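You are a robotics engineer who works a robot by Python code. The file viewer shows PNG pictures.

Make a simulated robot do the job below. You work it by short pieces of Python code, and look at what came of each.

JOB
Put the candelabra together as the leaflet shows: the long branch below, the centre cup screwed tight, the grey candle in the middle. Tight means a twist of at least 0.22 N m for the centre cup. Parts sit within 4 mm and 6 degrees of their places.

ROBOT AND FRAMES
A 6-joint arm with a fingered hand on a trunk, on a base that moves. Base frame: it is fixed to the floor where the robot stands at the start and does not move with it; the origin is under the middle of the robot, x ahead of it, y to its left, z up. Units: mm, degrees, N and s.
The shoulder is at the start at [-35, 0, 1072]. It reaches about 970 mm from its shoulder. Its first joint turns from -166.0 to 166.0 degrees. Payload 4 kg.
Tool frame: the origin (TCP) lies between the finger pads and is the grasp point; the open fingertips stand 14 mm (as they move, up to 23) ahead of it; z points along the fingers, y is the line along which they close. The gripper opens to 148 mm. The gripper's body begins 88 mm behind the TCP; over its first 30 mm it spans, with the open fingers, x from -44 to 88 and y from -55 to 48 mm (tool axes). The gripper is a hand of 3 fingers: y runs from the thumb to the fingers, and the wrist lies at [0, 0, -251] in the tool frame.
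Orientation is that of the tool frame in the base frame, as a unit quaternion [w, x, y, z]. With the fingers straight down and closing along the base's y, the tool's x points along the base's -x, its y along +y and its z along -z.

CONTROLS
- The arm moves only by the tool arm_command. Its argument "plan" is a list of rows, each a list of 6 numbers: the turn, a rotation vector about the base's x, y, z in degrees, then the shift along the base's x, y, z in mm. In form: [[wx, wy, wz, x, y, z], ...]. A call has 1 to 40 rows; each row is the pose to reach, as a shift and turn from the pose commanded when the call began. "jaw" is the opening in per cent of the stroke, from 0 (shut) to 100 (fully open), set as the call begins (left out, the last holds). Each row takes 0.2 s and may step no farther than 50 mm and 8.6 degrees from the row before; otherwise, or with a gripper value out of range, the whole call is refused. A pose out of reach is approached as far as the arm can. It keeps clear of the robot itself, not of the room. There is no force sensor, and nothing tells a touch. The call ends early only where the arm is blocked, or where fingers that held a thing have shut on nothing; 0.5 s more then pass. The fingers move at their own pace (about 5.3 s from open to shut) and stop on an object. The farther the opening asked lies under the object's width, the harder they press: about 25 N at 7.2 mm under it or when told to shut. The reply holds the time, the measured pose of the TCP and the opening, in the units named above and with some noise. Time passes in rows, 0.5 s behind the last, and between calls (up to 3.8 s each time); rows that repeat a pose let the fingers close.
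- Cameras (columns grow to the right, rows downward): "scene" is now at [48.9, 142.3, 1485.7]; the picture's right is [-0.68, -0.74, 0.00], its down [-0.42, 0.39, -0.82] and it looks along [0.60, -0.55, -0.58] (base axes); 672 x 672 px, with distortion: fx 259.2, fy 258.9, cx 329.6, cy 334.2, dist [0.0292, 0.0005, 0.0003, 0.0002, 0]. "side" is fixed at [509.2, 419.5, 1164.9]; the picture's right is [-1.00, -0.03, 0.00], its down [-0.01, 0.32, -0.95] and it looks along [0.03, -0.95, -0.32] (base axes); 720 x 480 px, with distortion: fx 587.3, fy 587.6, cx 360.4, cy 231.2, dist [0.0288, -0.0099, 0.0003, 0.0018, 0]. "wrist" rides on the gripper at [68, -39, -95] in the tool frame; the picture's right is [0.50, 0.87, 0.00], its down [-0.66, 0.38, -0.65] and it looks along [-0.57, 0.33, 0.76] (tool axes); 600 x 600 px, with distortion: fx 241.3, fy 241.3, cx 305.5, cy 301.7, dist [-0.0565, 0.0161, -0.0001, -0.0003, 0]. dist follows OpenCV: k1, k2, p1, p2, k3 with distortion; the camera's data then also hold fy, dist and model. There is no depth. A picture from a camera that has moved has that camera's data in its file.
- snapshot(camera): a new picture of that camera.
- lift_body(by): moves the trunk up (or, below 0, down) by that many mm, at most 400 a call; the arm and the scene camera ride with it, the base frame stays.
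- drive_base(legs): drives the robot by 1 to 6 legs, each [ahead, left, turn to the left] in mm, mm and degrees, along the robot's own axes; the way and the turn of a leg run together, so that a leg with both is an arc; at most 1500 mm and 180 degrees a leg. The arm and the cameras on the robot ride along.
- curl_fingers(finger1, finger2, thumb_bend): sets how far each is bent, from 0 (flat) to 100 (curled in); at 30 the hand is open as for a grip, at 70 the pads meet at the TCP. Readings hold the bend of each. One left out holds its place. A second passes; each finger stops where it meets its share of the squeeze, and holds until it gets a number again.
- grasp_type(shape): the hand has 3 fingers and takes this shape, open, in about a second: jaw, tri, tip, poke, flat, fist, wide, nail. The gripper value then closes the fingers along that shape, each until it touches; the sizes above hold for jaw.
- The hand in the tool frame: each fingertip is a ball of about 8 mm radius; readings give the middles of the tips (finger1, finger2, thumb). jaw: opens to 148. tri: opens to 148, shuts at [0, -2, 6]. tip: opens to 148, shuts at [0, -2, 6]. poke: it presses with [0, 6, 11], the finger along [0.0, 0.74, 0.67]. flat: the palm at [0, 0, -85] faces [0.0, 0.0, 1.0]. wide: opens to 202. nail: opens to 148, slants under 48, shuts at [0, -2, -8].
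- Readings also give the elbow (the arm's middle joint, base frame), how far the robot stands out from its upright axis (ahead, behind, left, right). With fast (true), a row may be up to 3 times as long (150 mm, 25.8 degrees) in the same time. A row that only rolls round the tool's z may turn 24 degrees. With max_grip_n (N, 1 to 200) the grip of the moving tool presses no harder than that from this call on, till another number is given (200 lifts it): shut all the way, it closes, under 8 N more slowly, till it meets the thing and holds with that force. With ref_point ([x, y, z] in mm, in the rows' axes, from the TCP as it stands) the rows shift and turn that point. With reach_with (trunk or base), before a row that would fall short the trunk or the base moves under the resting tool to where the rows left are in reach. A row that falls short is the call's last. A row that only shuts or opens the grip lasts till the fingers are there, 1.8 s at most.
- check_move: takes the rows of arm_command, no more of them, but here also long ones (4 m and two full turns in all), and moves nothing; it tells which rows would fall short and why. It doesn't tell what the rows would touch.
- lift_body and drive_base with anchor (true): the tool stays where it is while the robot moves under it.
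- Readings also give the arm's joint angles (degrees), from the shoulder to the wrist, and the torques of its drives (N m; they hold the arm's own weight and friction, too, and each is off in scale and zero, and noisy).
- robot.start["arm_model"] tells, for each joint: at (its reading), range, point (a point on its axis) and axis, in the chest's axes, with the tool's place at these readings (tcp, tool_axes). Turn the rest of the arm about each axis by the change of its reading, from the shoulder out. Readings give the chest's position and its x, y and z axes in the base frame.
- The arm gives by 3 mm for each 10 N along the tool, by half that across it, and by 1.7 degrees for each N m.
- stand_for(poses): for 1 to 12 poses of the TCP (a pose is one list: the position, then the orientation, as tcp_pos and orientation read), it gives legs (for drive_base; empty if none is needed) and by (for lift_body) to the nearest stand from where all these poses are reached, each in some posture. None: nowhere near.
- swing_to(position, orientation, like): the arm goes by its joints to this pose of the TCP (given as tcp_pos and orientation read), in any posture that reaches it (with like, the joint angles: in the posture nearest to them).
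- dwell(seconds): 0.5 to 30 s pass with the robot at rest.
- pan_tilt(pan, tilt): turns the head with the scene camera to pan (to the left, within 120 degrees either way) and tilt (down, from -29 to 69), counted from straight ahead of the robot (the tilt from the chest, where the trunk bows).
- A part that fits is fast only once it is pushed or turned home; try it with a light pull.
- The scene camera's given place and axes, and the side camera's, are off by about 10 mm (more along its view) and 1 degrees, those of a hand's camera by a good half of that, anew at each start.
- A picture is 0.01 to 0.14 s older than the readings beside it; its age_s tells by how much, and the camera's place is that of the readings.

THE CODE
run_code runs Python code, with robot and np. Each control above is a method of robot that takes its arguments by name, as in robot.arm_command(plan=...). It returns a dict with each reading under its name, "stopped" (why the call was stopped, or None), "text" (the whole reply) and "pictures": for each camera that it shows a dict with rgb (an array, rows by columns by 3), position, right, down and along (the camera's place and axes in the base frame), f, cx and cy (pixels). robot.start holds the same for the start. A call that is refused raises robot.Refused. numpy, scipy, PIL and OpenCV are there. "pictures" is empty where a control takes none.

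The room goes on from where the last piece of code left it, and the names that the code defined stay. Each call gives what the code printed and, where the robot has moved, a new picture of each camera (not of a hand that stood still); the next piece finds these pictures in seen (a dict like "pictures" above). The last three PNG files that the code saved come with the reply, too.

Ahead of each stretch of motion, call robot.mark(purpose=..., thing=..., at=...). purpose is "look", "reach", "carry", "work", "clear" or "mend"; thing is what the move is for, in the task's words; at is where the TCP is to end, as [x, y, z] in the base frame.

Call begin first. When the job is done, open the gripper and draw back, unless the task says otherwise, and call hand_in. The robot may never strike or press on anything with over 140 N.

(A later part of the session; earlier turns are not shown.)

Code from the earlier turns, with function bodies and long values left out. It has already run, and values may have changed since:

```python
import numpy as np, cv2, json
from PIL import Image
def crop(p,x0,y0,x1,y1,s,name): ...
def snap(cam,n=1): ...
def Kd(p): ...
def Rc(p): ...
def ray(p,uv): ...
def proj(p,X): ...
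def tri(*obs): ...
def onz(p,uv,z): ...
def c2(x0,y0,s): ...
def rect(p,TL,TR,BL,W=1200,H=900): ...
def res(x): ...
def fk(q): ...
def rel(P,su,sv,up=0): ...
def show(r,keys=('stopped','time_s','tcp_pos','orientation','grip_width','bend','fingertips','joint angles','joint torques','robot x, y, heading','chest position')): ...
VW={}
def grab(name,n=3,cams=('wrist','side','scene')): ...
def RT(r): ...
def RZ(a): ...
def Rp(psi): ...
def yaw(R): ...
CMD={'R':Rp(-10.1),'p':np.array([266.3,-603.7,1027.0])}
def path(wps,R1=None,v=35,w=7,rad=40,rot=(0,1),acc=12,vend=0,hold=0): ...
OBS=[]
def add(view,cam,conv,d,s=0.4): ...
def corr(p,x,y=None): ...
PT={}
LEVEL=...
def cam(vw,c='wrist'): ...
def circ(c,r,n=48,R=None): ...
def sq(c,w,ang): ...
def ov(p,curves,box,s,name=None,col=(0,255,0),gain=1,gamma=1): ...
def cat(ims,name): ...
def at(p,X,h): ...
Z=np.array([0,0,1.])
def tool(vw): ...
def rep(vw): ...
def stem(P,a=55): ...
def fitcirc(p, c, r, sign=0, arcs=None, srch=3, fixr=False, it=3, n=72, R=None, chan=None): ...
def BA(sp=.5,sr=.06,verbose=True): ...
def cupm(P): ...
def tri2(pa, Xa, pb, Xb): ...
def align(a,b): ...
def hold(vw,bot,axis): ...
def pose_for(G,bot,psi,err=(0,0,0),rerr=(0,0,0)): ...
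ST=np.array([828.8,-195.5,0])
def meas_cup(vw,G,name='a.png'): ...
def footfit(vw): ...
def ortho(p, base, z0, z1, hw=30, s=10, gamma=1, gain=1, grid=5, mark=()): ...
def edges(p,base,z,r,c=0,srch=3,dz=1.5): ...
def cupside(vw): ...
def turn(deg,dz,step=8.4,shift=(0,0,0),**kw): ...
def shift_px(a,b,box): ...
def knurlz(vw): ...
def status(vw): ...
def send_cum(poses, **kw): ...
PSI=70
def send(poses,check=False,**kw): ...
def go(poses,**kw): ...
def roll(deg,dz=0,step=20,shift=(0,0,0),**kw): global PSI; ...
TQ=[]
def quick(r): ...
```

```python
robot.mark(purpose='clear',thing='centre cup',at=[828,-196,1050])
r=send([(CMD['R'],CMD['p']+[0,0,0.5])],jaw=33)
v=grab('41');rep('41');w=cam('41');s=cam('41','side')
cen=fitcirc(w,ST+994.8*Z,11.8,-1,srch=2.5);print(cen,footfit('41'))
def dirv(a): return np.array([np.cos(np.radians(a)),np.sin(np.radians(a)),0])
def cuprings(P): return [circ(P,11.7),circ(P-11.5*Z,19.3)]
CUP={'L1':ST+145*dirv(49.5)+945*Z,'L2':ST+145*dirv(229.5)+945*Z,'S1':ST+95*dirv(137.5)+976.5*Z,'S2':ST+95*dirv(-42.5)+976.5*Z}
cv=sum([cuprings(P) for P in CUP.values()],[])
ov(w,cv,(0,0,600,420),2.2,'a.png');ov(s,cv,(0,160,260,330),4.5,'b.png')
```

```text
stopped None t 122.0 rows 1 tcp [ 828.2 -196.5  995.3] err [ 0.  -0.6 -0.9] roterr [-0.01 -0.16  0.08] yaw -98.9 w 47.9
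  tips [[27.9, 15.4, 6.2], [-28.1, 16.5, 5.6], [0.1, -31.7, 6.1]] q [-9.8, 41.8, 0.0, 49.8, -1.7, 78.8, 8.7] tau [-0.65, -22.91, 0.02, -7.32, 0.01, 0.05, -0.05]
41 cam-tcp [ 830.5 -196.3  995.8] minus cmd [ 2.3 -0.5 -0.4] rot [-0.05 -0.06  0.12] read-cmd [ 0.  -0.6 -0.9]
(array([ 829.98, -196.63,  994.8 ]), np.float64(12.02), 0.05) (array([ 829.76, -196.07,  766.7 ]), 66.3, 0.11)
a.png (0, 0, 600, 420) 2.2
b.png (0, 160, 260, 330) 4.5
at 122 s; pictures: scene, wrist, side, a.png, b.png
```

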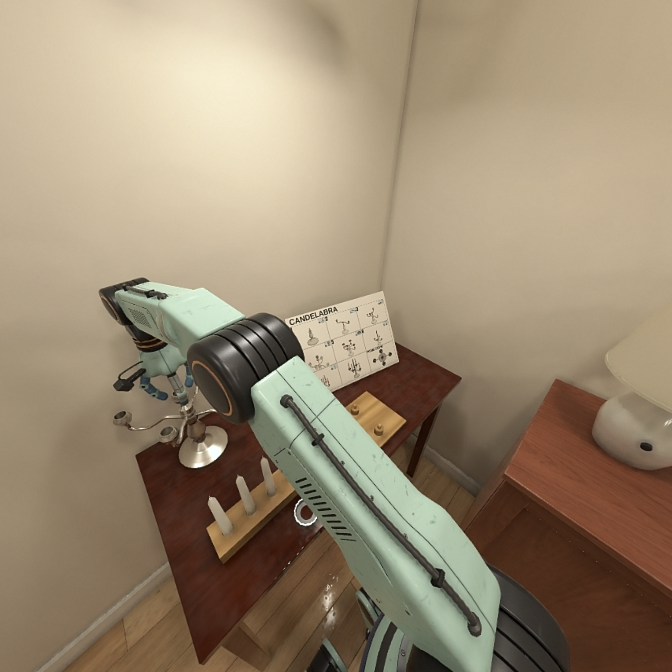

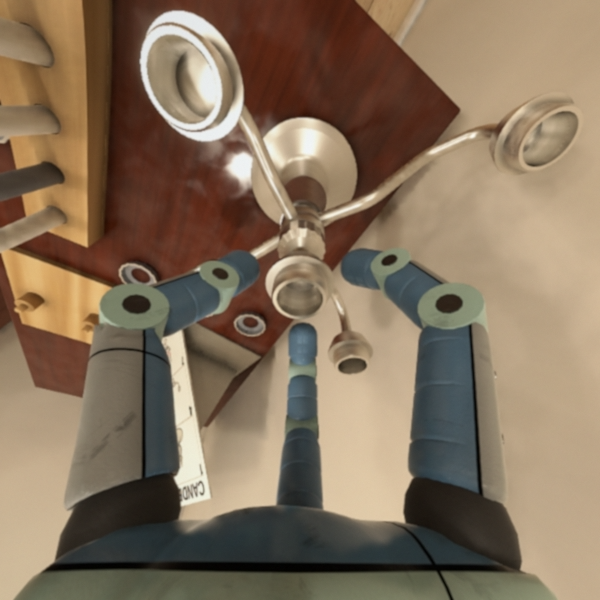

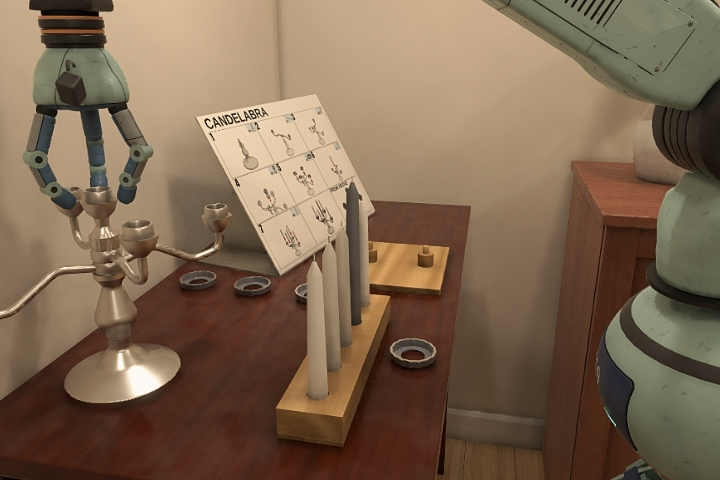

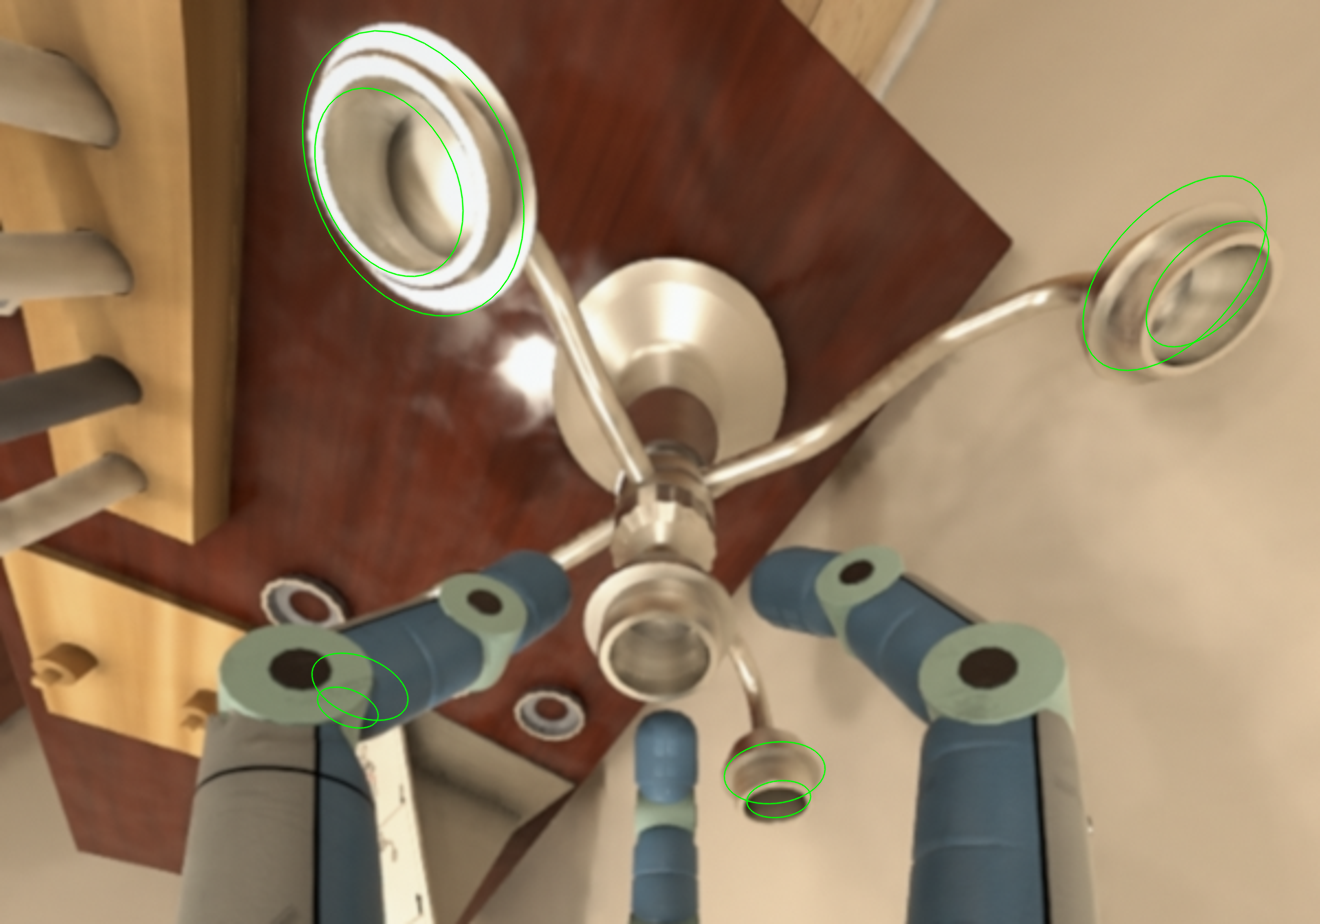

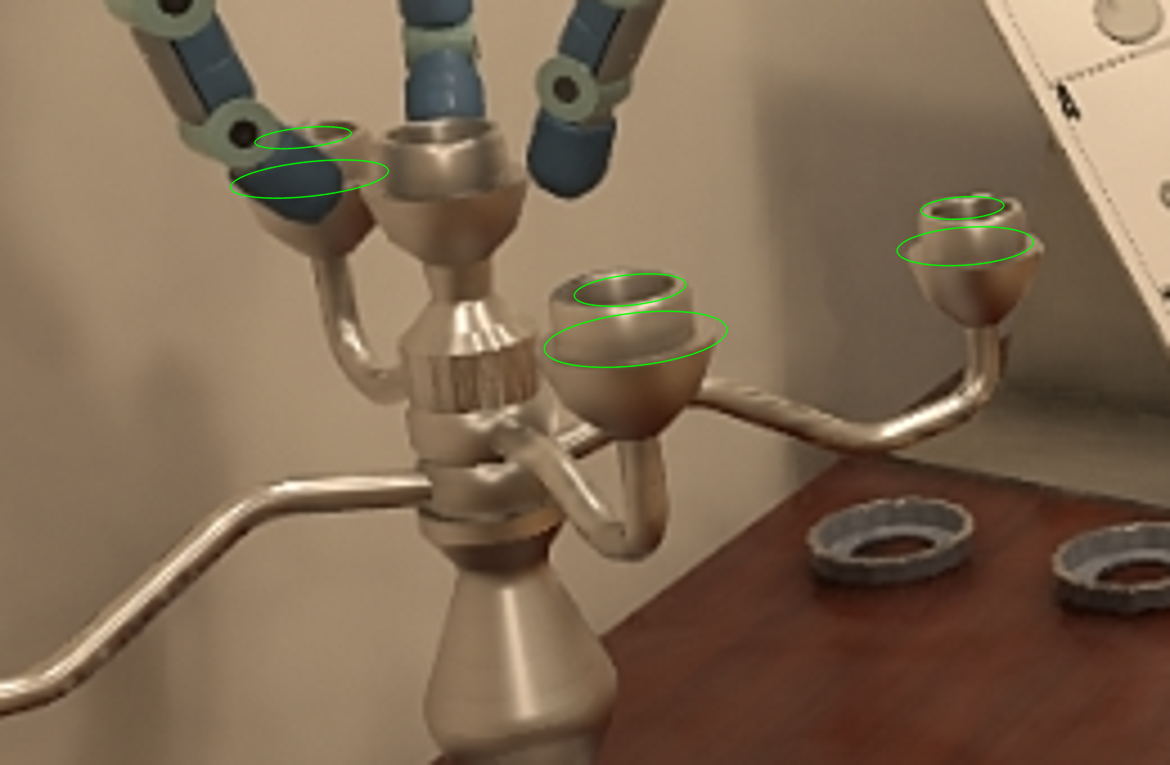

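```python
def fitcup(vw,P,c='wrist',srch=3.5):
    p=cam(vw,c);a=fitcirc(p,P,11.8,-1,srch=srch,fixr=True);return fitcirc(p,a[0],11.8,-1,srch=1.5)
CUP={'L1':ST+145*dirv(47.8)+945*Z,'L2':ST+145*dirv(227.8)+945*Z,'S1':ST+95*dirv(136.5)+976.5*Z,'S2':ST+95*dirv(-43.5)+976.5*Z}
for k in('L1','S1','S2'): print(k,CUP[k].round(1),fitcup('41',CUP[k]))
H=np.array([472.2,-247.8,0])
pl=path([CMD['p']+[0,0,60],H+1050*Z,H+815*Z],-100,v=42,rad=[35,45],acc=8)
robot.mark(purpose='reach',thing='first ring',at=[472.7,-248.5,774.5])
r=go(pl,jaw=53)
v=grab('42');rep('42');w=cam('42');s=cam('42','side')
def fitring(vw,P):
    w=cam(vw);a=fitcirc(w,P,30,1,srch=4,fixr=True);b=fitcirc(w,a[0]-9.3*Z,15.7,-1,srch=2.5);return a,b
a,b=fitring('42',PT['ring4']);print(a,b)
cv=[circ(a[0],30),circ(b[0],b[1])]
cat([ov(w,cv,at(w,a[0],60),6),ov(s,cv,at(s,a[0]+20*Z,50),6)],'a.png')
```

```text
L1 [926.2 -88.1 945. ] (array([927.82, -87.78, 945.  ]), np.float64(11.97), 0.03)
S1 [ 759.9 -130.1  976.5] (array([ 760.43, -129.75,  976.5 ]), np.float64(12.06), 0.05)
S2 [ 897.7 -260.9  976.5] (array([ 899.63, -263.75,  976.5 ]), np.float64(11.67), 0.11)
stopped None t 126.7 rows 21 tcp [ 472.5 -248.2  815.9] err [ 0.3 -0.4  0.9] roterr [-0.07  0.09  0.18] yaw -99.8 w 78.3
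  tips [[41.1, 23.7, 5.9], [-41.2, 24.0, 5.7], [-0.1, -47.0, 6.1]] q [1.3, 16.0, 0.0, 140.9, 0.3, 13.5, -1.8] tau [-0.47, -12.28, -0.42, -2.5, -0.07, 0.03, 0.04]
42 cam-tcp [ 473.1 -248.9  815.4] minus cmd [ 0.9 -1.1  0.4] rot [-0.14  0.1   0.13] read-cmd [ 0.3 -0.4  0.9]
(array([ 473.92, -251.2 ,  771.08]), 30, 0.29) (array([ 473.87, -251.17,  761.78]), np.float64(15.36), 0.05)
at 127 s; pictures: scene, wrist, side, a.png
```

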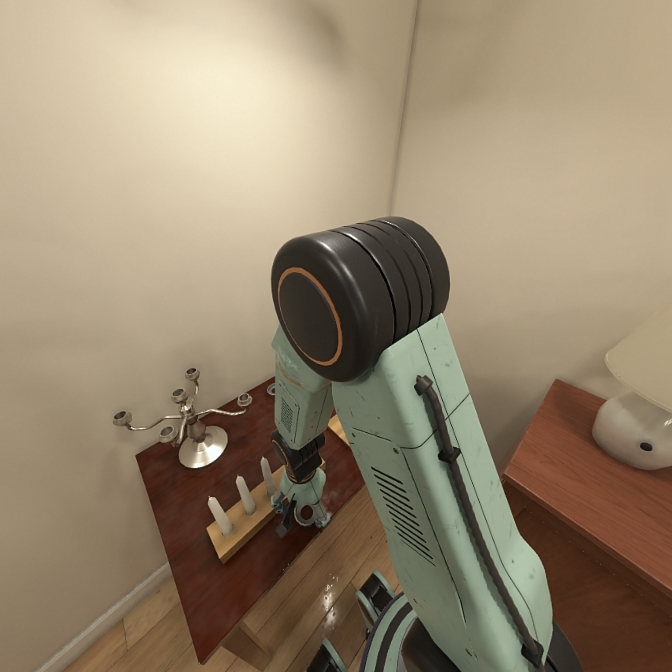

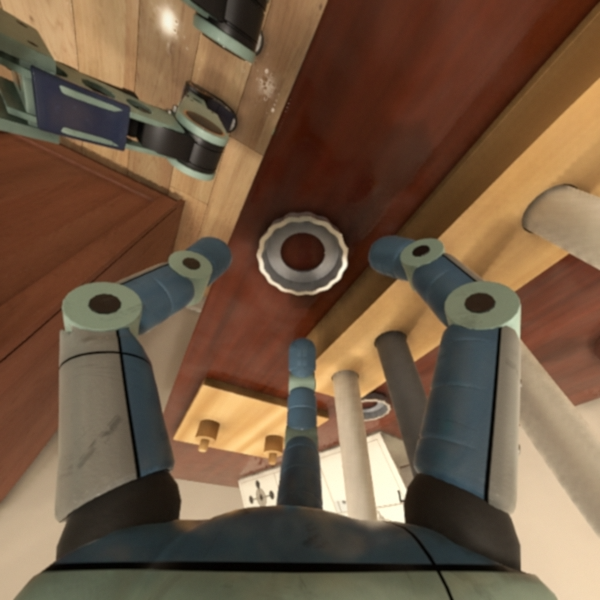

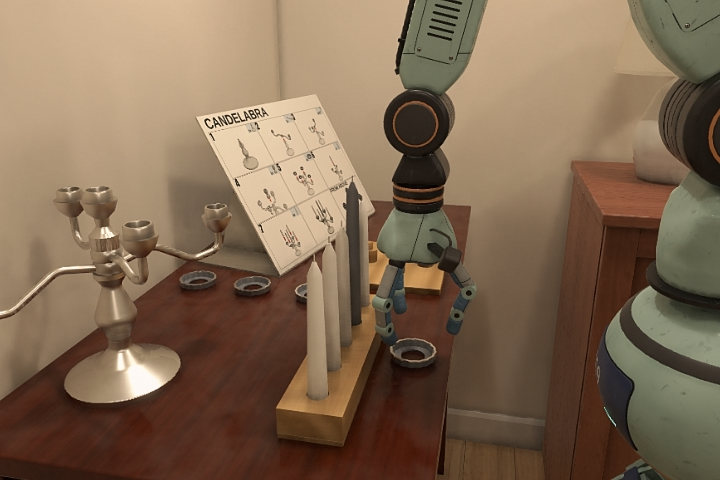

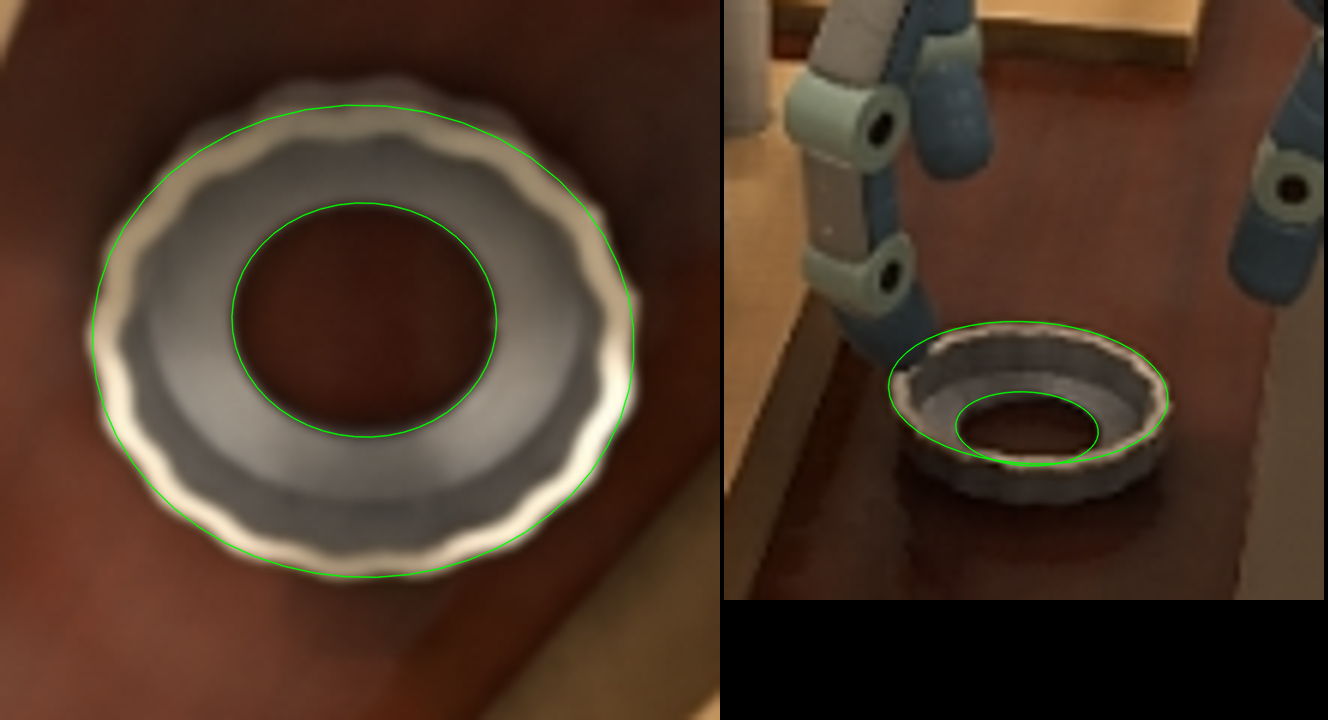

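```python
import time;t0=time.time()
old={'L1a':ST+145*dirv(55.3)+945*Z,'L2a':ST+145*dirv(235.3)+945*Z,'S1a':ST+95*dirv(145.3)+977*Z,'S2a':ST+95*dirv(-34.7)+977*Z}
PT.update({k:v.copy() for k,v in old.items()});PT.update({k:v.copy() for k,v in CUP.items()})
def blue_frac(p,X):
    uv=proj(p,X);H_,W_=p['rgb'].shape[:2]
    if ((X-p['position'])@p['along']).min()<30 or uv.min()<2 or (uv[:,0]>W_-3).any() or (uv[:,1]>H_-3).any(): return 1
    c=np.asarray(p['rgb'])[uv[:,1].astype(int),uv[:,0].astype(int)];return (c[:,1]>c[:,0]+2).mean()
RAD={}
def auto(vw,c,name,r,sign,tol=.5,mx=.13,arcs=None,srch=3,s=.25,dz=0):
    p=cam(vw,c);P=PT[name]
    if blue_frac(p,np.r_[circ(P,r),circ(P,r+3)])>0.0 and arcs is None: return
    a=fitcirc(p,P,r,sign,srch=srch,fixr=True,arcs=arcs);a=fitcirc(p,a[0],r,sign,srch=1.5,arcs=arcs)
    if abs(a[1]-r)<tol and a[2]<mx and np.linalg.norm(a[0]-P)<5:
        OBS[:]=[o for o in OBS if o[:3]!=(vw,c,name)];OBS.append((vw,c,name,proj(p,a[0])[0],s));RAD[(vw,c,name)]=a[1];return True
for vw in ('21','26','27','28','30','31','32','34','35','37'):
    az=np.degrees(np.arctan2(*(cam(vw)['position']-ST)[1::-1]))
    f=footfit(vw);OBS.append((vw,'wrist','foot',proj(cam(vw),f[0])[0],.25))
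    got=[k for k in old if auto(vw,'wrist',k,11.85,-1)]+[k for k in('ring1','ring2','ring3') if auto(vw,'wrist',k,30,1,.7,.45,srch=4,s=.35)]
    print(vw,got)
for vw in('41',): print([k for k in CUP if auto(vw,'wrist',k,11.85,-1)]+[k for k in('ring1','ring2') if auto(vw,'wrist',k,30,1,.7,.45,srch=4,s=.35)])
print([k for k in old if auto('17','side',k,11.85,-1,.8,.5,srch=4,s=.35)],[k for k in CUP if auto('42','side',k,11.85,-1,.8,.5,srch=4,s=.35)],auto('42','wrist','ring4',30,1,.7,.45,srch=4))
PT['cupB']=np.array([518.2,-71.8,828]);print([auto(a,b,'cupB',11.85,-1,.6,.3) for a,b in(('17','wrist'),('18','wrist'),('17','side'))])
LEVEL+=[['L1a','L2a','L1','L2'],['S1a','S2a','S1','S2']]
ims=[]
for vw,k in [('41','tab BL'),('27','tab BL'),('28','tab BL'),('41','blk fl'),('28','blk nl'),('42','board nr')]:
    b=at(cam(vw),PT[k],12);ims.append(ov(cam(vw),[[PT[k]]],b,9));print(vw,k,int(b[0]-12),int(b[1]-12))
cat(ims,'a.png');print(time.time()-t0)
```

```text
21 ['S2a']
26 ['L2a', 'S1a', 'S2a', 'ring1']
27 ['L1a', 'L2a', 'ring3']
28 ['L1a', 'S1a', 'S2a']
30 ['L1a', 'L2a', 'ring3']
31 ['S1a', 'S2a', 'ring1']
32 ['S1a']
34 ['L1a', 'ring2', 'ring3']
35 ['S2a']
37 ['S1a']
['L1', 'S1', 'S2']
['L2a', 'S1a', 'S2a'] ['L2', 'S1', 'S2'] True
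[None, True, True]
41 tab BL 447 96
27 tab BL 133 146
28 tab BL 194 240
41 blk fl 75 234
28 blk nl 411 274
42 board nr 191 371
3.4578158855438232
at 127 s; pictures: a.png
```

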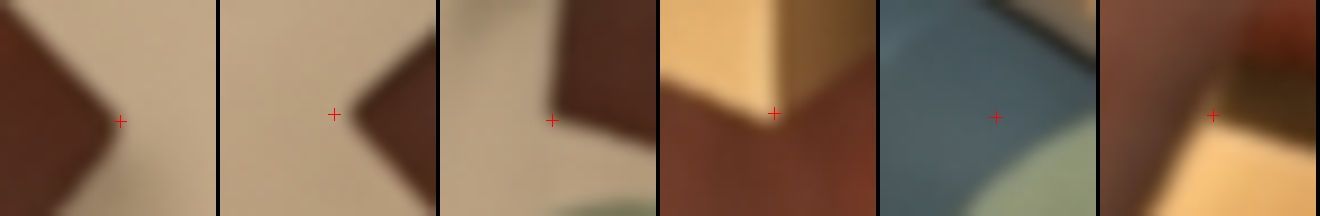

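```python
add('41','wrist',c2(447,96,9),{'tab BL':(128,124)},.4);add('27','wrist',c2(133,146,9),{'tab BL':(345-220,115)},.4);add('28','wrist',c2(194,240,9),{'tab BL':(549-440,120)},.4)
add('41','wrist',c2(75,234,9),{'blk fl':(778-660,129)},.4);add('42','wrist',c2(191,371,9),{'board nr':(1203-1100,107)},.4)
t0=time.time();BA(sp=.6,sr=.07);print(time.time()-t0)
print({k:v for k,v in RAD.items()})
print(fitring('42',PT['ring4']))
```

```text
0 scene rms 0.32 []
0 side rms 0.27 []
0 wrist rms 0.30 []
1 wrist rms 0.30 []
1 scene rms 0.26 []
2 wrist rms 0.26 []
3 wrist rms 0.09 []
6 wrist rms 0.22 []
6 side rms 0.48 []
11 wrist rms 0.07 []
21 wrist rms 0.09 []
26 wrist rms 0.07 []
27 wrist rms 0.11 []
28 wrist rms 0.14 []
30 wrist rms 0.09 []
31 wrist rms 0.10 []
32 wrist rms 0.09 []
34 wrist rms 0.09 []
35 wrist rms 0.09 []
37 wrist rms 0.16 []
41 wrist rms 0.09 []
17 side rms 0.10 []
42 side rms 0.06 []
42 wrist rms 0.82 [('board nr', [1.0, 1.3])]
18 wrist rms 0.02 []
tip 1 side 0 [-0.2  0.1]; tip 1 side 1 [ 1.3 -0.6]; tip 1 side 2 [0.6 0.3]; tip 2 side 1 [ 0.1 -0.3]; tip 2 side 0 [-0.  -0.2]; tip 2 wrist 2 [0.6 3.8]; tip 2 wrist 0 [-0.4  0.1]; tip 2 wrist 1 [0.8 0.7]; tip 3 side 1 [0.7 0.2]; tip 3 side 0 [ 0.4 -0.2]; tip 3 wrist 1 [ 1.7 -3.2]; tip 6 side 2 [-1.1  0. ]; tip 6 side 0 [-0.9  0.3]; 
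wrist [ 3.7  -2.84 -4.42 -0.12 -0.44  0.15] +- [0.24 0.32 0.42 0.04 0.05 0.05]
scene [ 9.4  -1.23  2.29 -0.37  0.23  0.08] +- [2.26 2.11 1.36 0.14 0.14 0.11]
side [-7.8   5.91 -0.9  -0.3  -0.16  0.01] +- [1.01 0.98 0.67 0.06 0.06 0.06]
('0', 'scene') [-0.12  0.13 -0.05  0.02  0.03 -0.01]
('0', 'wrist') [ 0.52  0.34  0.25  0.04 -0.07  0.03]
('1', 'scene') [ 0.06 -0.18  0.06 -0.02 -0.02  0.01]
('1', 'wrist') [-0.17  0.36 -0.13  0.    0.02 -0.  ]
('11', 'wrist') [-0.08 -0.95 -0.23 -0.03  0.02 -0.03]
('18', 'wrist') [-0.26  0.07 -0.1   0.    0.01  0.  ]
('2', 'wrist') [-0.15 -0.3   0.26 -0.04 -0.08 -0.08]
('21', 'wrist') [ 0.35 -0.39 -0.18  0.02 -0.03 -0.03]
('26', 'wrist') [-0.15 -0.75  0.32 -0.01  0.06 -0.02]
('27', 'wrist') [ 0.99  0.4   0.92  0.01 -0.02  0.02]
('28', 'wrist') [-0.29  0.87 -0.03 -0.02  0.01  0.06]
('3', 'wrist') [-0.06 -0.22 -0.25 -0.01  0.04  0.01]
('30', 'wrist') [-0.51  0.05 -0.76 -0.    0.01 -0.06]
('31', 'wrist') [-0.47 -0.87 -0.16 -0.   -0.05  0.01]
('32', 'wrist') [ 0.13 -0.62 -0.45 -0.04  0.01 -0.  ]
('34', 'wrist') [-0.28  0.46  0.48  0.02  0.03 -0.01]
('35', 'wrist') [-0.02 -0.29 -0.4  -0.03 -0.    0.01]
('37', 'wrist') [ 0.35  0.49  0.66 -0.    0.05 -0.04]
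('41', 'wrist') [-0.11  0.27 -0.18  0.02  0.   -0.03]
('42', 'wrist') [ 0.02  1.08 -0.24 -0.01  0.01  0.1 ]
('6', 'wrist') [ 0.5   0.66  0.81  0.04 -0.    0.02]
L1a [912.1 -76.8 945.4] [0.4 0.5 0.5]
L2a [ 745.1 -315.6  945.3] [0.3 0.3 0.5]
S1 [ 760.3 -129.3  977.8] [0.4 0.5 0.5]
S1a [ 750.5 -141.4  977.9] [0.3 0.3 0.4]
S2 [ 897.4 -261.4  977.8] [0.7 0.9 0.5]
S2a [ 907.5 -249.7  978. ] [0.3 0.3 0.5]
blk fl [ 571.7 -373.   796. ] [0.8 0.8 0.7]
blk fr [ 501.5 -358.5  795.9] [0.7 1.2 0.7]
blk nl [621.5 -85.9 796. ] [0.6 0.9 0.7]
blk nr [552.7 -73.8 795.9] [0.6 0.8 0.7]
board fl [ 552.7 -665.8  770.5] [0.8 0.7 0.7]
board fr [ 386.3 -635.3  770.6] [0.5 0.6 0.7]
board nl [ 587.2 -471.5  770.5] [1.5 1.6 0.7]
board nr [ 421.7 -438.6  770.5] [0.5 0.5 0.6]
c1 top [ 581.7 -112.9  946.3] [0.6 0.9 0.6]
c2 top [ 572.2 -168.1  946.2] [0.6 1.  0.6]
c3 top [ 562.3 -222.9  946.1] [0.6 0.9 0.5]
c5 top [ 541.9 -333.4  946.2] [0.8 0.7 0.5]
collar [ 828.8 -195.7  899.2] [0.3 0.3 0.6]
cup top [ 496.5 -127.8  827.1] [0.6 1.  0.9]
cupB [517.7 -72.6 828.7] [0.5 0.6 0.6]
foot [ 828.8 -195.7  767.3] [0.2 0.2 0.6]
grey top [ 552.5 -278.7  985.9] [0.7 1.3 0.8]
held6 [ 828.7 -194.7 1000.3] [0.5 0.5 0.7]
leaf BL [ 688.3 -502.2  765. ] [0.5 0.4 0.6]
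leaf BR [ 533.5 -903.9  756.5] [ 6.1 15.3 12.3]
leaf TL [ 828.8 -562.6 1025.2] [1.  3.3 0.8]
leaf TR [ 668.5 -950.5 1025.1] [1.6 5.8 1.5]
long far [ 412.2 -686.4  839.4] [0.5 0.7 0.6]
long hub [ 438.  -543.1  807.5] [0.5 0.4 0.6]
long near [ 463.9 -400.   839.5] [0.5 0.5 0.6]
pin top [ 828.8 -195.7  940.5] [0.3 0.3 0.5]
ring1 [ 821.3 -473.   771.4] [0.5 0.6 0.6]
ring2 [ 725.3 -452.6  771.4] [0.4 0.5 0.6]
ring3 [ 622.6 -429.3  771.5] [0.4 0.5 0.6]
ring4 [ 473.2 -249.5  771.6] [0.4 0.5 0.5]
short far [ 519.1 -655.   857.2] [0.7 0.7 0.7]
short hub [ 536.7 -561.2  807.6] [0.6 0.5 0.7]
short near [ 553.5 -467.4  857.2] [0.9 0.5 0.8]
tab BL [966.1 -64.1 757. ] [0.6 0.6 1.3]
7.828851938247681
{('21', 'wrist', 'S2a'): np.float64(12.12), ('26', 'wrist', 'L2a'): np.float64(11.92), ('26', 'wrist', 'S1a'): np.float64(11.96), ('26', 'wrist', 'S2a'): np.float64(11.67), ('26', 'wrist', 'ring1'): np.float64(30.13), ('27', 'wrist', 'L1a'): np.float64(11.68), ('27', 'wrist', 'L2a'): np.float64(11.7), ('27', 'wrist', 'ring3'): np.float64(30.15), ('28', 'wrist', 'L1a'): np.float64(11.62), ('28', 'wrist', 'S1a'): np.float64(11.66), ('28', 'wrist', 'S2a'): np.float64(12.08), ('30', 'wrist', 'L1a'): np.float64(11.81), ('30', 'wrist', 'L2a'): np.float64(11.88), ('30', 'wrist', 'ring3'): np.float64(30.2), ('31', 'wrist', 'S1a'): np.float64(12.02), ('31', 'wrist', 'S2a'): np.float64(11.69), ('31', 'wrist', 'ring1'): np.float64(30.1), ('32', 'wrist', 'S1a'): np.float64(11.95), ('34', 'wrist', 'L1a'): np.float64(11.85), ('34', 'wrist', 'ring2'): np.float64(30.18), ('34', 'wrist', 'ring3'): np.float64(30.16), ('35', 'wrist', 'S2a'): np.float64(11.92), ('37', 'wrist', 'S1a'): np.float64(11.74), ('41', 'wrist', 'L1'): np.float64(11.97), ('41', 'wrist', 'S1'): np.float64(12.06), ('41', 'wrist', 'S2'):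 np.float64(11.67), ('17', 'side', 'L2a'): np.float64(11.69), ('17', 'side', 'S1a'): np.float64(11.93), ('17', 'side', 'S2a'): np.float64(11.86), ('42', 'side', 'L2'): np.float64(11.47), ('42', 'side', 'S1'): np.float64(11.97), ('42', 'side', 'S2'): np.float64(11.97), ('42', 'wrist', 'ring4'): np.float64(30.16), ('18', 'wrist', 'cupB'): np.float64(11.83), ('17', 'side', 'cupB'): np.float64(11.89)}
((array([ 473.29, -249.66,  771.65]), 30, 0.28), (array([ 473.26, -249.62,  762.35]), np.float64(15.26), 0.05))
at 127 s; pictures: none, as the robot has not moved
```

```python
ST=np.array([829.0,-195.5,0])
CUP={'S1':np.array([760.3,-129.4,977.8]),'S2':np.array([897.6,-261.5,977.8]),'L1':fitcup('41',CUP['L1']+.3*Z)[0],'C':ST+995.3*Z}
CUP['L2']=2*ST-CUP['L1']+[-.3,-.5,0];CUP['L2'][2]=945.3;print(CUP)
p=CMD['p']+[0.2,-1.8,0];p[2]=774.6
r=go(path([p],v=12,acc=4,hold=1))
v=grab('43');rep('43');w=cam('43');s=cam('43','side')
a,b=fitring('43',PT['ring4']);print(a,b,a[0]-tool('43')[1])
cat([ov(w,[circ(a[0],30),circ(b[0],b[1])],at(w,a[0],100),3.5),ov(s,[],at(s,a[0]+10*Z,50),6,gamma=.7)],'a.png')
```

```text
{'S1': array([ 760.3, -129.4,  977.8]), 'S2': array([ 897.6, -261.5,  977.8]), 'L1': array([926.62, -87.71, 945.3 ]), 'C': array([ 829. , -195.5,  995.3]), 'L2': array([ 731.08, -303.79,  945.3 ])}
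stopped None t 128.3 rows 8 tcp [ 472.8 -250.5  774.9] err [ 0.4 -0.9  0.3] roterr [0.   0.   0.18] yaw -99.8 w 78.3
  tips [[41.1, 23.7, 5.9], [-41.2, 24.0, 5.7], [-0.1, -47.0, 6.1]] q [1.5, 23.5, 0.0, 140.3, 1.4, 6.5, -3.1] tau [-0.09, -13.17, -0.47, -0.57, 0.06, 0.05, -0.05]
43 cam-tcp [ 474.4 -248.8  775.2] minus cmd [2.  0.8 0.6] rot [-0.14 -0.04  0.12] read-cmd [ 0.4 -0.9  0.3]
(array([ 474.37, -250.07,  771.65]), 30, 0.3) (array([ 474.34, -250.15,  762.35]), np.float64(15.42), 0.05) [-0.02747432 -1.22319768 -3.54205384]
at 128 s; pictures: scene, wrist, side, a.png
```

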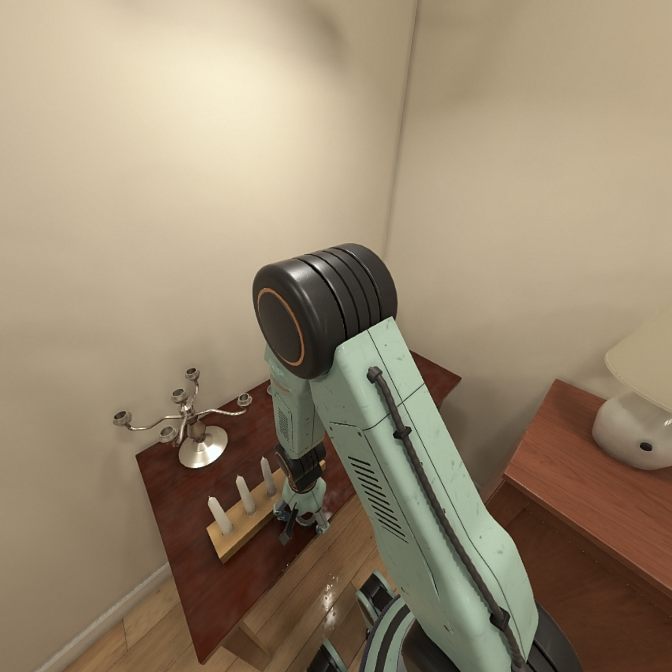

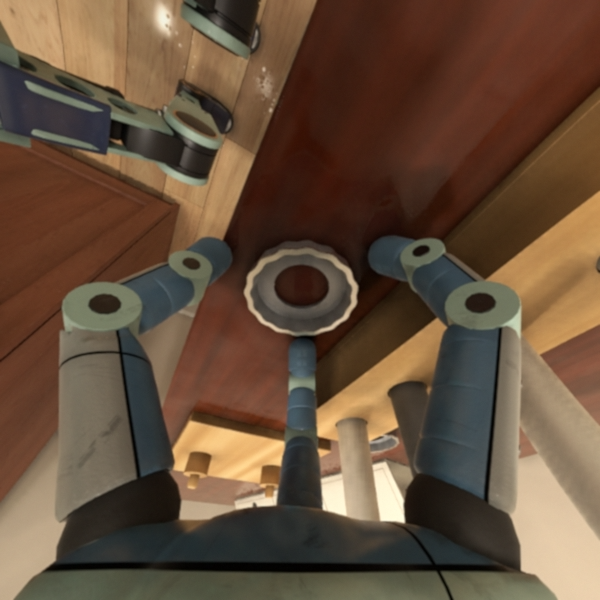

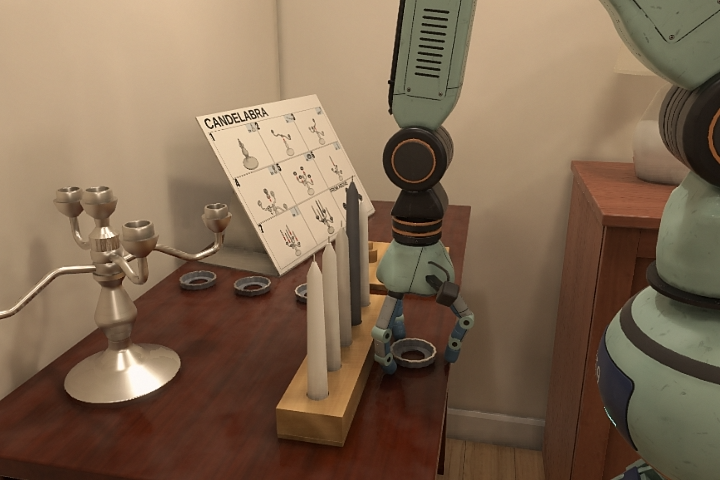

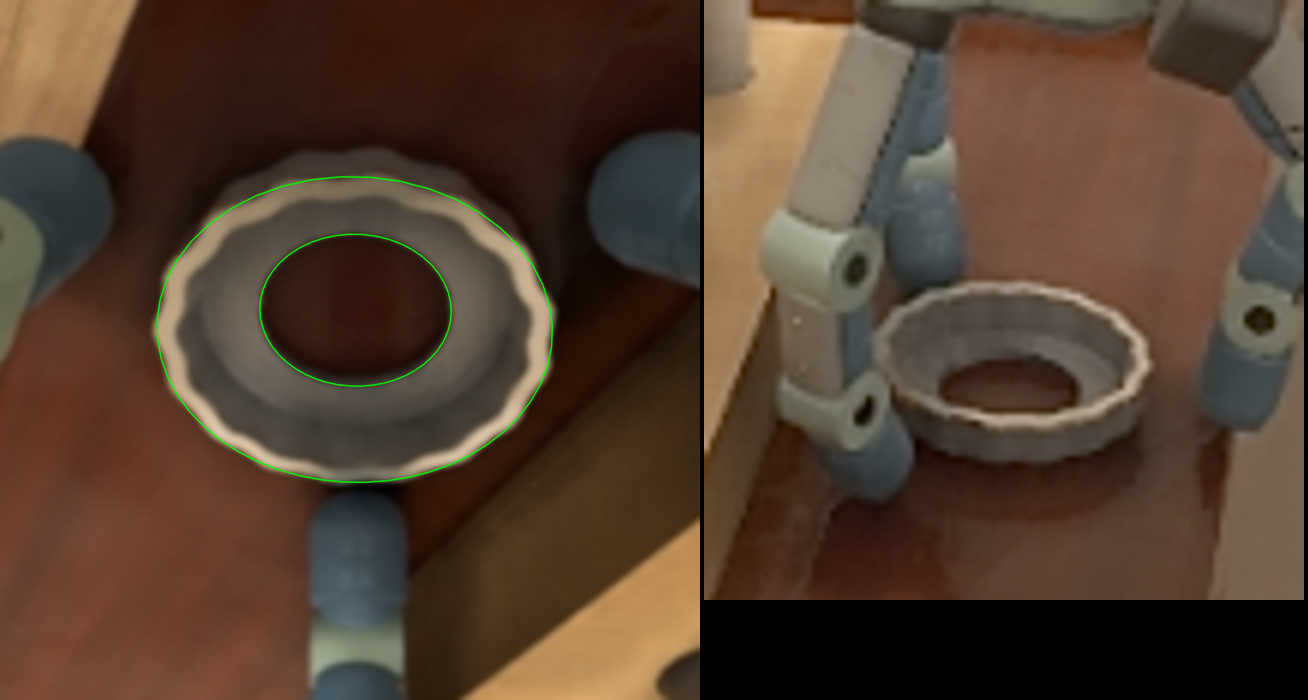

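```python
r=send([(CMD['R'],CMD['p']+[0,-0.4,-0.3])]*5,jaw=0,max_grip_n=12)
v=grab('44');rep('44')
if 52<r['grip_width']<64:
    robot.mark(purpose='carry',thing='first ring',at=[731,-304,949])
    r=send(path([CMD['p']+[0,0,60]],v=20,acc=5))
v=grab('45');rep('45');w=cam('45');s=cam('45','side')
t=tool('45')[1];a,b=fitring('45',t-3*Z);print(a,b,a[0]-t)
cat([ov(w,[circ(a[0],30),circ(b[0],b[1])],at(w,a[0],100),3.5),ov(s,[circ(a[0],30)],at(s,a[0]+10*Z,50),6,gamma=.7)],'a.png')
```

```text
stopped None t 130.9 rows 5 tcp [ 474.6 -250.7  774.6] err [ 2.2 -0.7  0.3] roterr [-0.16  0.01  0.18] yaw -99.8 w 51.1
  tips [[31.5, 18.9, 5.5], [-31.5, 17.9, 6.0], [-0.2, -28.7, 6.1]] q [1.6, 23.6, 0.0, 140.2, 1.0, 6.5, -2.8] tau [0.26, -12.39, -0.34, -0.83, 0.05, 0.08, 0.05]
44 cam-tcp [ 474.6 -250.2  774.4] minus cmd [ 2.2 -0.2  0.1] rot [-0.15  0.03  0.16] read-cmd [ 2.2 -0.7  0.3]
45 cam-tcp [ 474.6 -250.2  774.4] minus cmd [ 2.2 -0.2  0.1] rot [-0.15  0.03  0.16] read-cmd [ 2.2 -0.7  0.3]
(array([ 479.14, -252.19,  771.37]), 30, 0.33) (array([ 478.99, -252.07,  762.07]), np.float64(15.47), 0.05) [ 4.51129541 -2.03994659 -3.00461264]
at 131 s; pictures: scene, wrist, side, a.png
```

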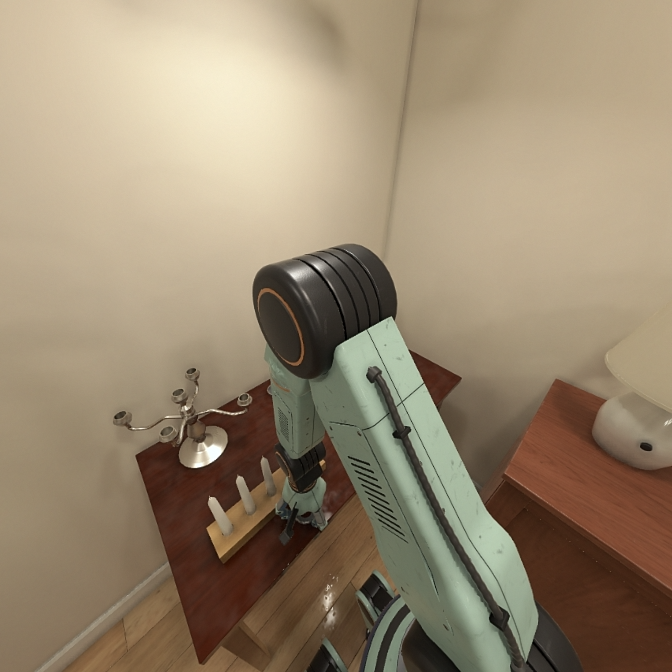

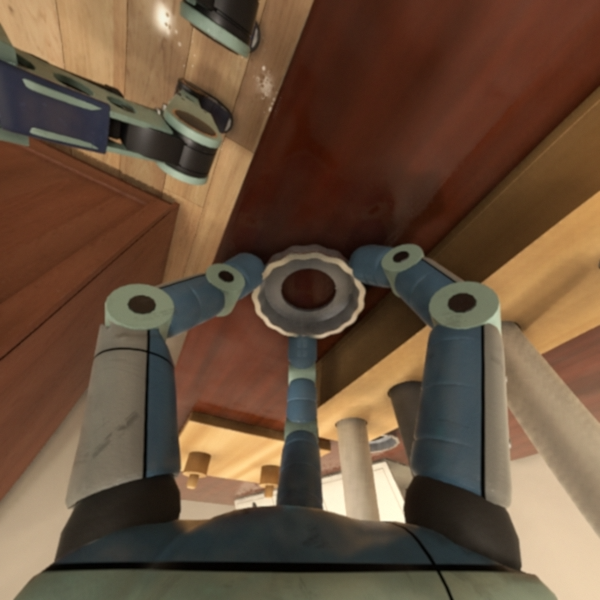

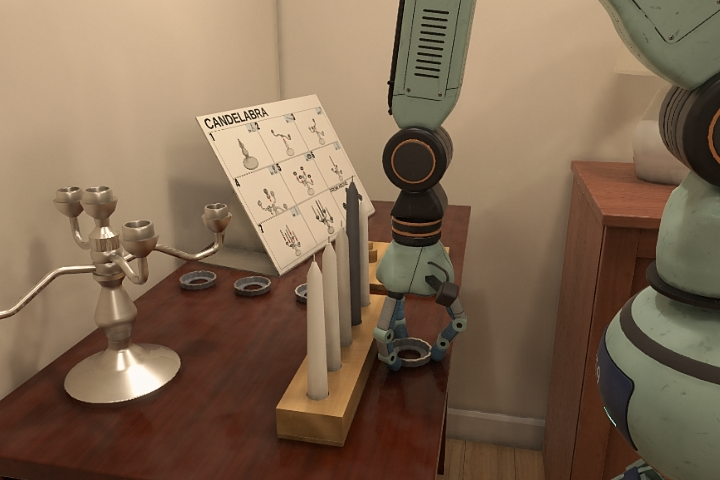

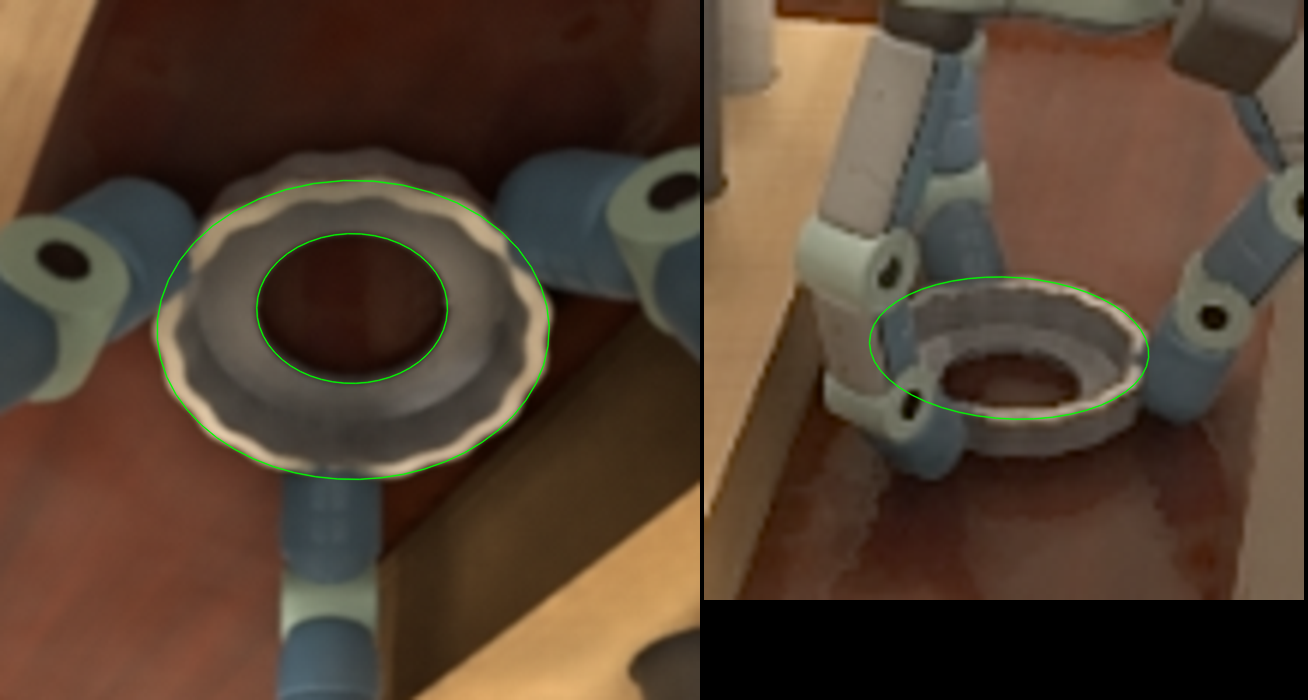

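```python
robot.mark(purpose='carry',thing='first ring',at=[731,-304,949])
r=send(path([CMD['p']+[0,0,70]],v=20,acc=5))
v=grab('45');rep('45');w=cam('45');s=cam('45','side')
t=tool('45')[1];a,b=fitring('45',t+[4.5,-2,-3]);print(a,b,a[0]-t)
cat([ov(w,[circ(a[0],30),circ(b[0],b[1])],at(w,a[0],100),3.5),ov(s,[circ(a[0],30)],at(s,a[0]+10*Z,50),6,gamma=.7)],'a.png')
```

```text
stopped None t 132.6 rows 7 tcp [ 471.3 -251.   844.9] err [-1.1 -1.   0.6] roterr [-0.31  0.19  0.27] yaw -99.7 w 51.3
  tips [[31.5, 18.9, 5.5], [-31.5, 17.9, 6.0], [-0.2, -28.7, 6.1]] q [1.6, 10.7, 0.0, 140.8, 0.4, 18.8, -2.2] tau [0.42, -11.39, -0.26, -3.24, 0.01, 0.05, -0.01]
45 cam-tcp [ 473.7 -248.9  844.6] minus cmd [1.3 1.1 0.3] rot [-0.21 -0.    0.21] read-cmd [-1.1 -1.   0.6]
(array([ 478.01, -250.83,  841.57]), 30, 0.36) (array([ 478.23, -250.86,  832.27]), np.float64(15.56), 0.05) [ 4.26176984 -1.90038751 -3.00088588]
at 133 s; pictures: scene, wrist, side, a.png
```

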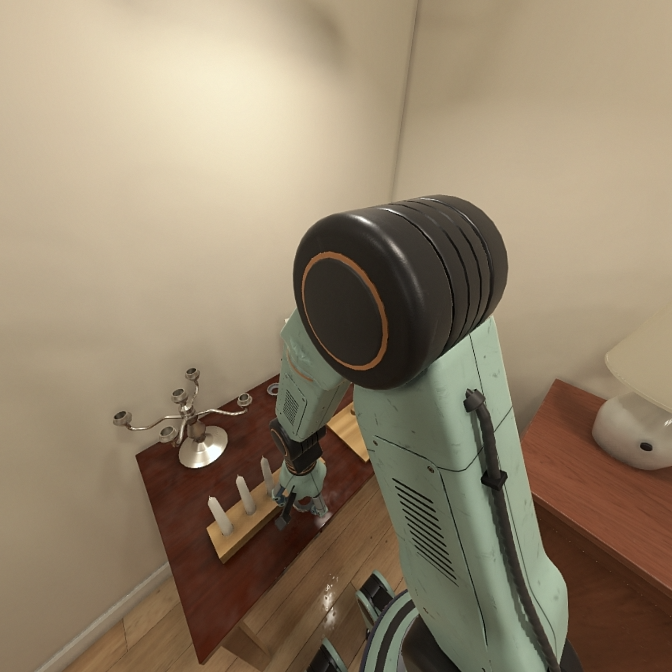

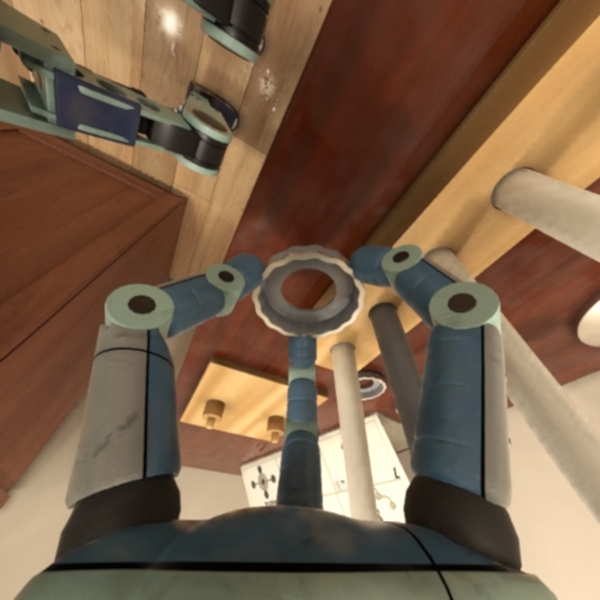

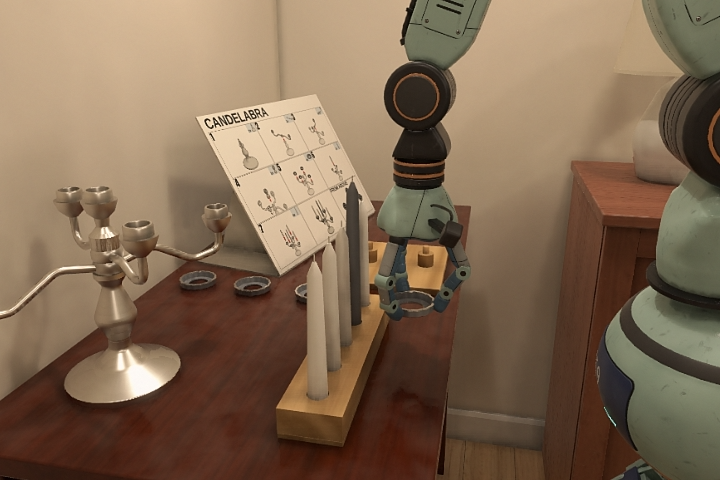

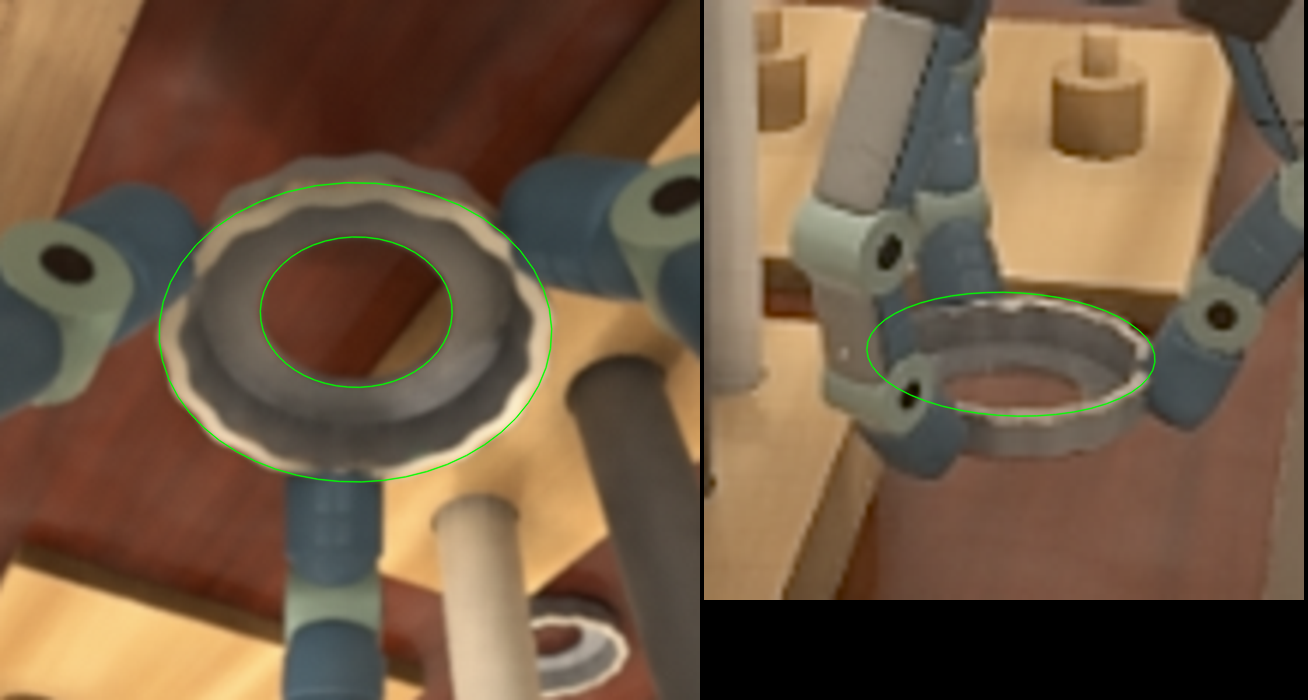

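```python
def ringhold(vw,b): R,t=tool(vw);return {'b':R.T@(np.array([b[0],b[1],t[2]-14.8])-t),'a':np.array([0,0,-1.])}
G=ringhold('45',b[0])
R1,p1=pose_for(G,CUP['L2']+5*Z,-100,(1.0,-.3,0))
r=go(path([[476,-250,1045],[p1[0]-10,p1[1],1045],p1],R1,v=40,rad=[50,50],acc=10,hold=1))
def ringcheck(vw,k):
    R,t=tool(vw);b=t+R@G['b'];w=cam(vw);s=cam(vw,'side');P=CUP[k]
    az=np.degrees(np.arctan2(*(w['position']-P)[1::-1]))
    h=fitcirc(w,b+2.5*Z,15.4,0,srch=1.2,fixr=True)
    c=fitcirc(w,P,11.8,-1,srch=2.5,fixr=True,arcs=[(az+70,az+290)])
    print('ring',b.round(1),'hole fit',h,'cup fit',c,'cup-ring',(c[0]-h[0]).round(2))
    bx=at(w,b+3*Z,40)
    cat([ov(w,[circ(h[0],15.4),circ(c[0],11.8)],bx,7),ov(w,[],bx,7)],'a.png')
    if proj(s,P)[0][0]>20: Image.fromarray(ortho(s,P,P[2]-35,P[2]+40,50,8,mark=(14.5,30))).save('b.png')
    return c[0]-h[0]
v=grab('46');rep('46');d=ringcheck('46','L2')
```

```text
stopped None t 136.3 rows 18 tcp [ 726.6 -304.3  963.5] err [ 1.  -2.7 -1.6] roterr [-0.16  0.01  0.02] yaw -100.0 w 51.6
  tips [[32.0, 18.6, 6.0], [-30.3, 18.8, 4.9], [0.1, -28.8, 4.9]] q [1.8, 26.8, 0.0, 82.8, 0.2, 60.9, -2.1] tau [0.27, -20.03, -0.54, -6.18, 0.05, -0.12, -0.02]
46 cam-tcp [ 727.3 -303.5  963.8] minus cmd [ 1.7 -1.9 -1.3] rot [-0.21  0.1   0.12] read-cmd [ 1.  -2.7 -1.6]
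ring [ 731.7 -305.4  949. ] hole fit (array([ 732.04, -305.82,  951.51]), 15.4, 0.21) cup fit (array([ 730.83, -303.07,  945.3 ]), 11.8, 0.1) cup-ring [-1.21  2.75 -6.21]
at 136 s; pictures: scene, wrist, side, a.png, b.png
```

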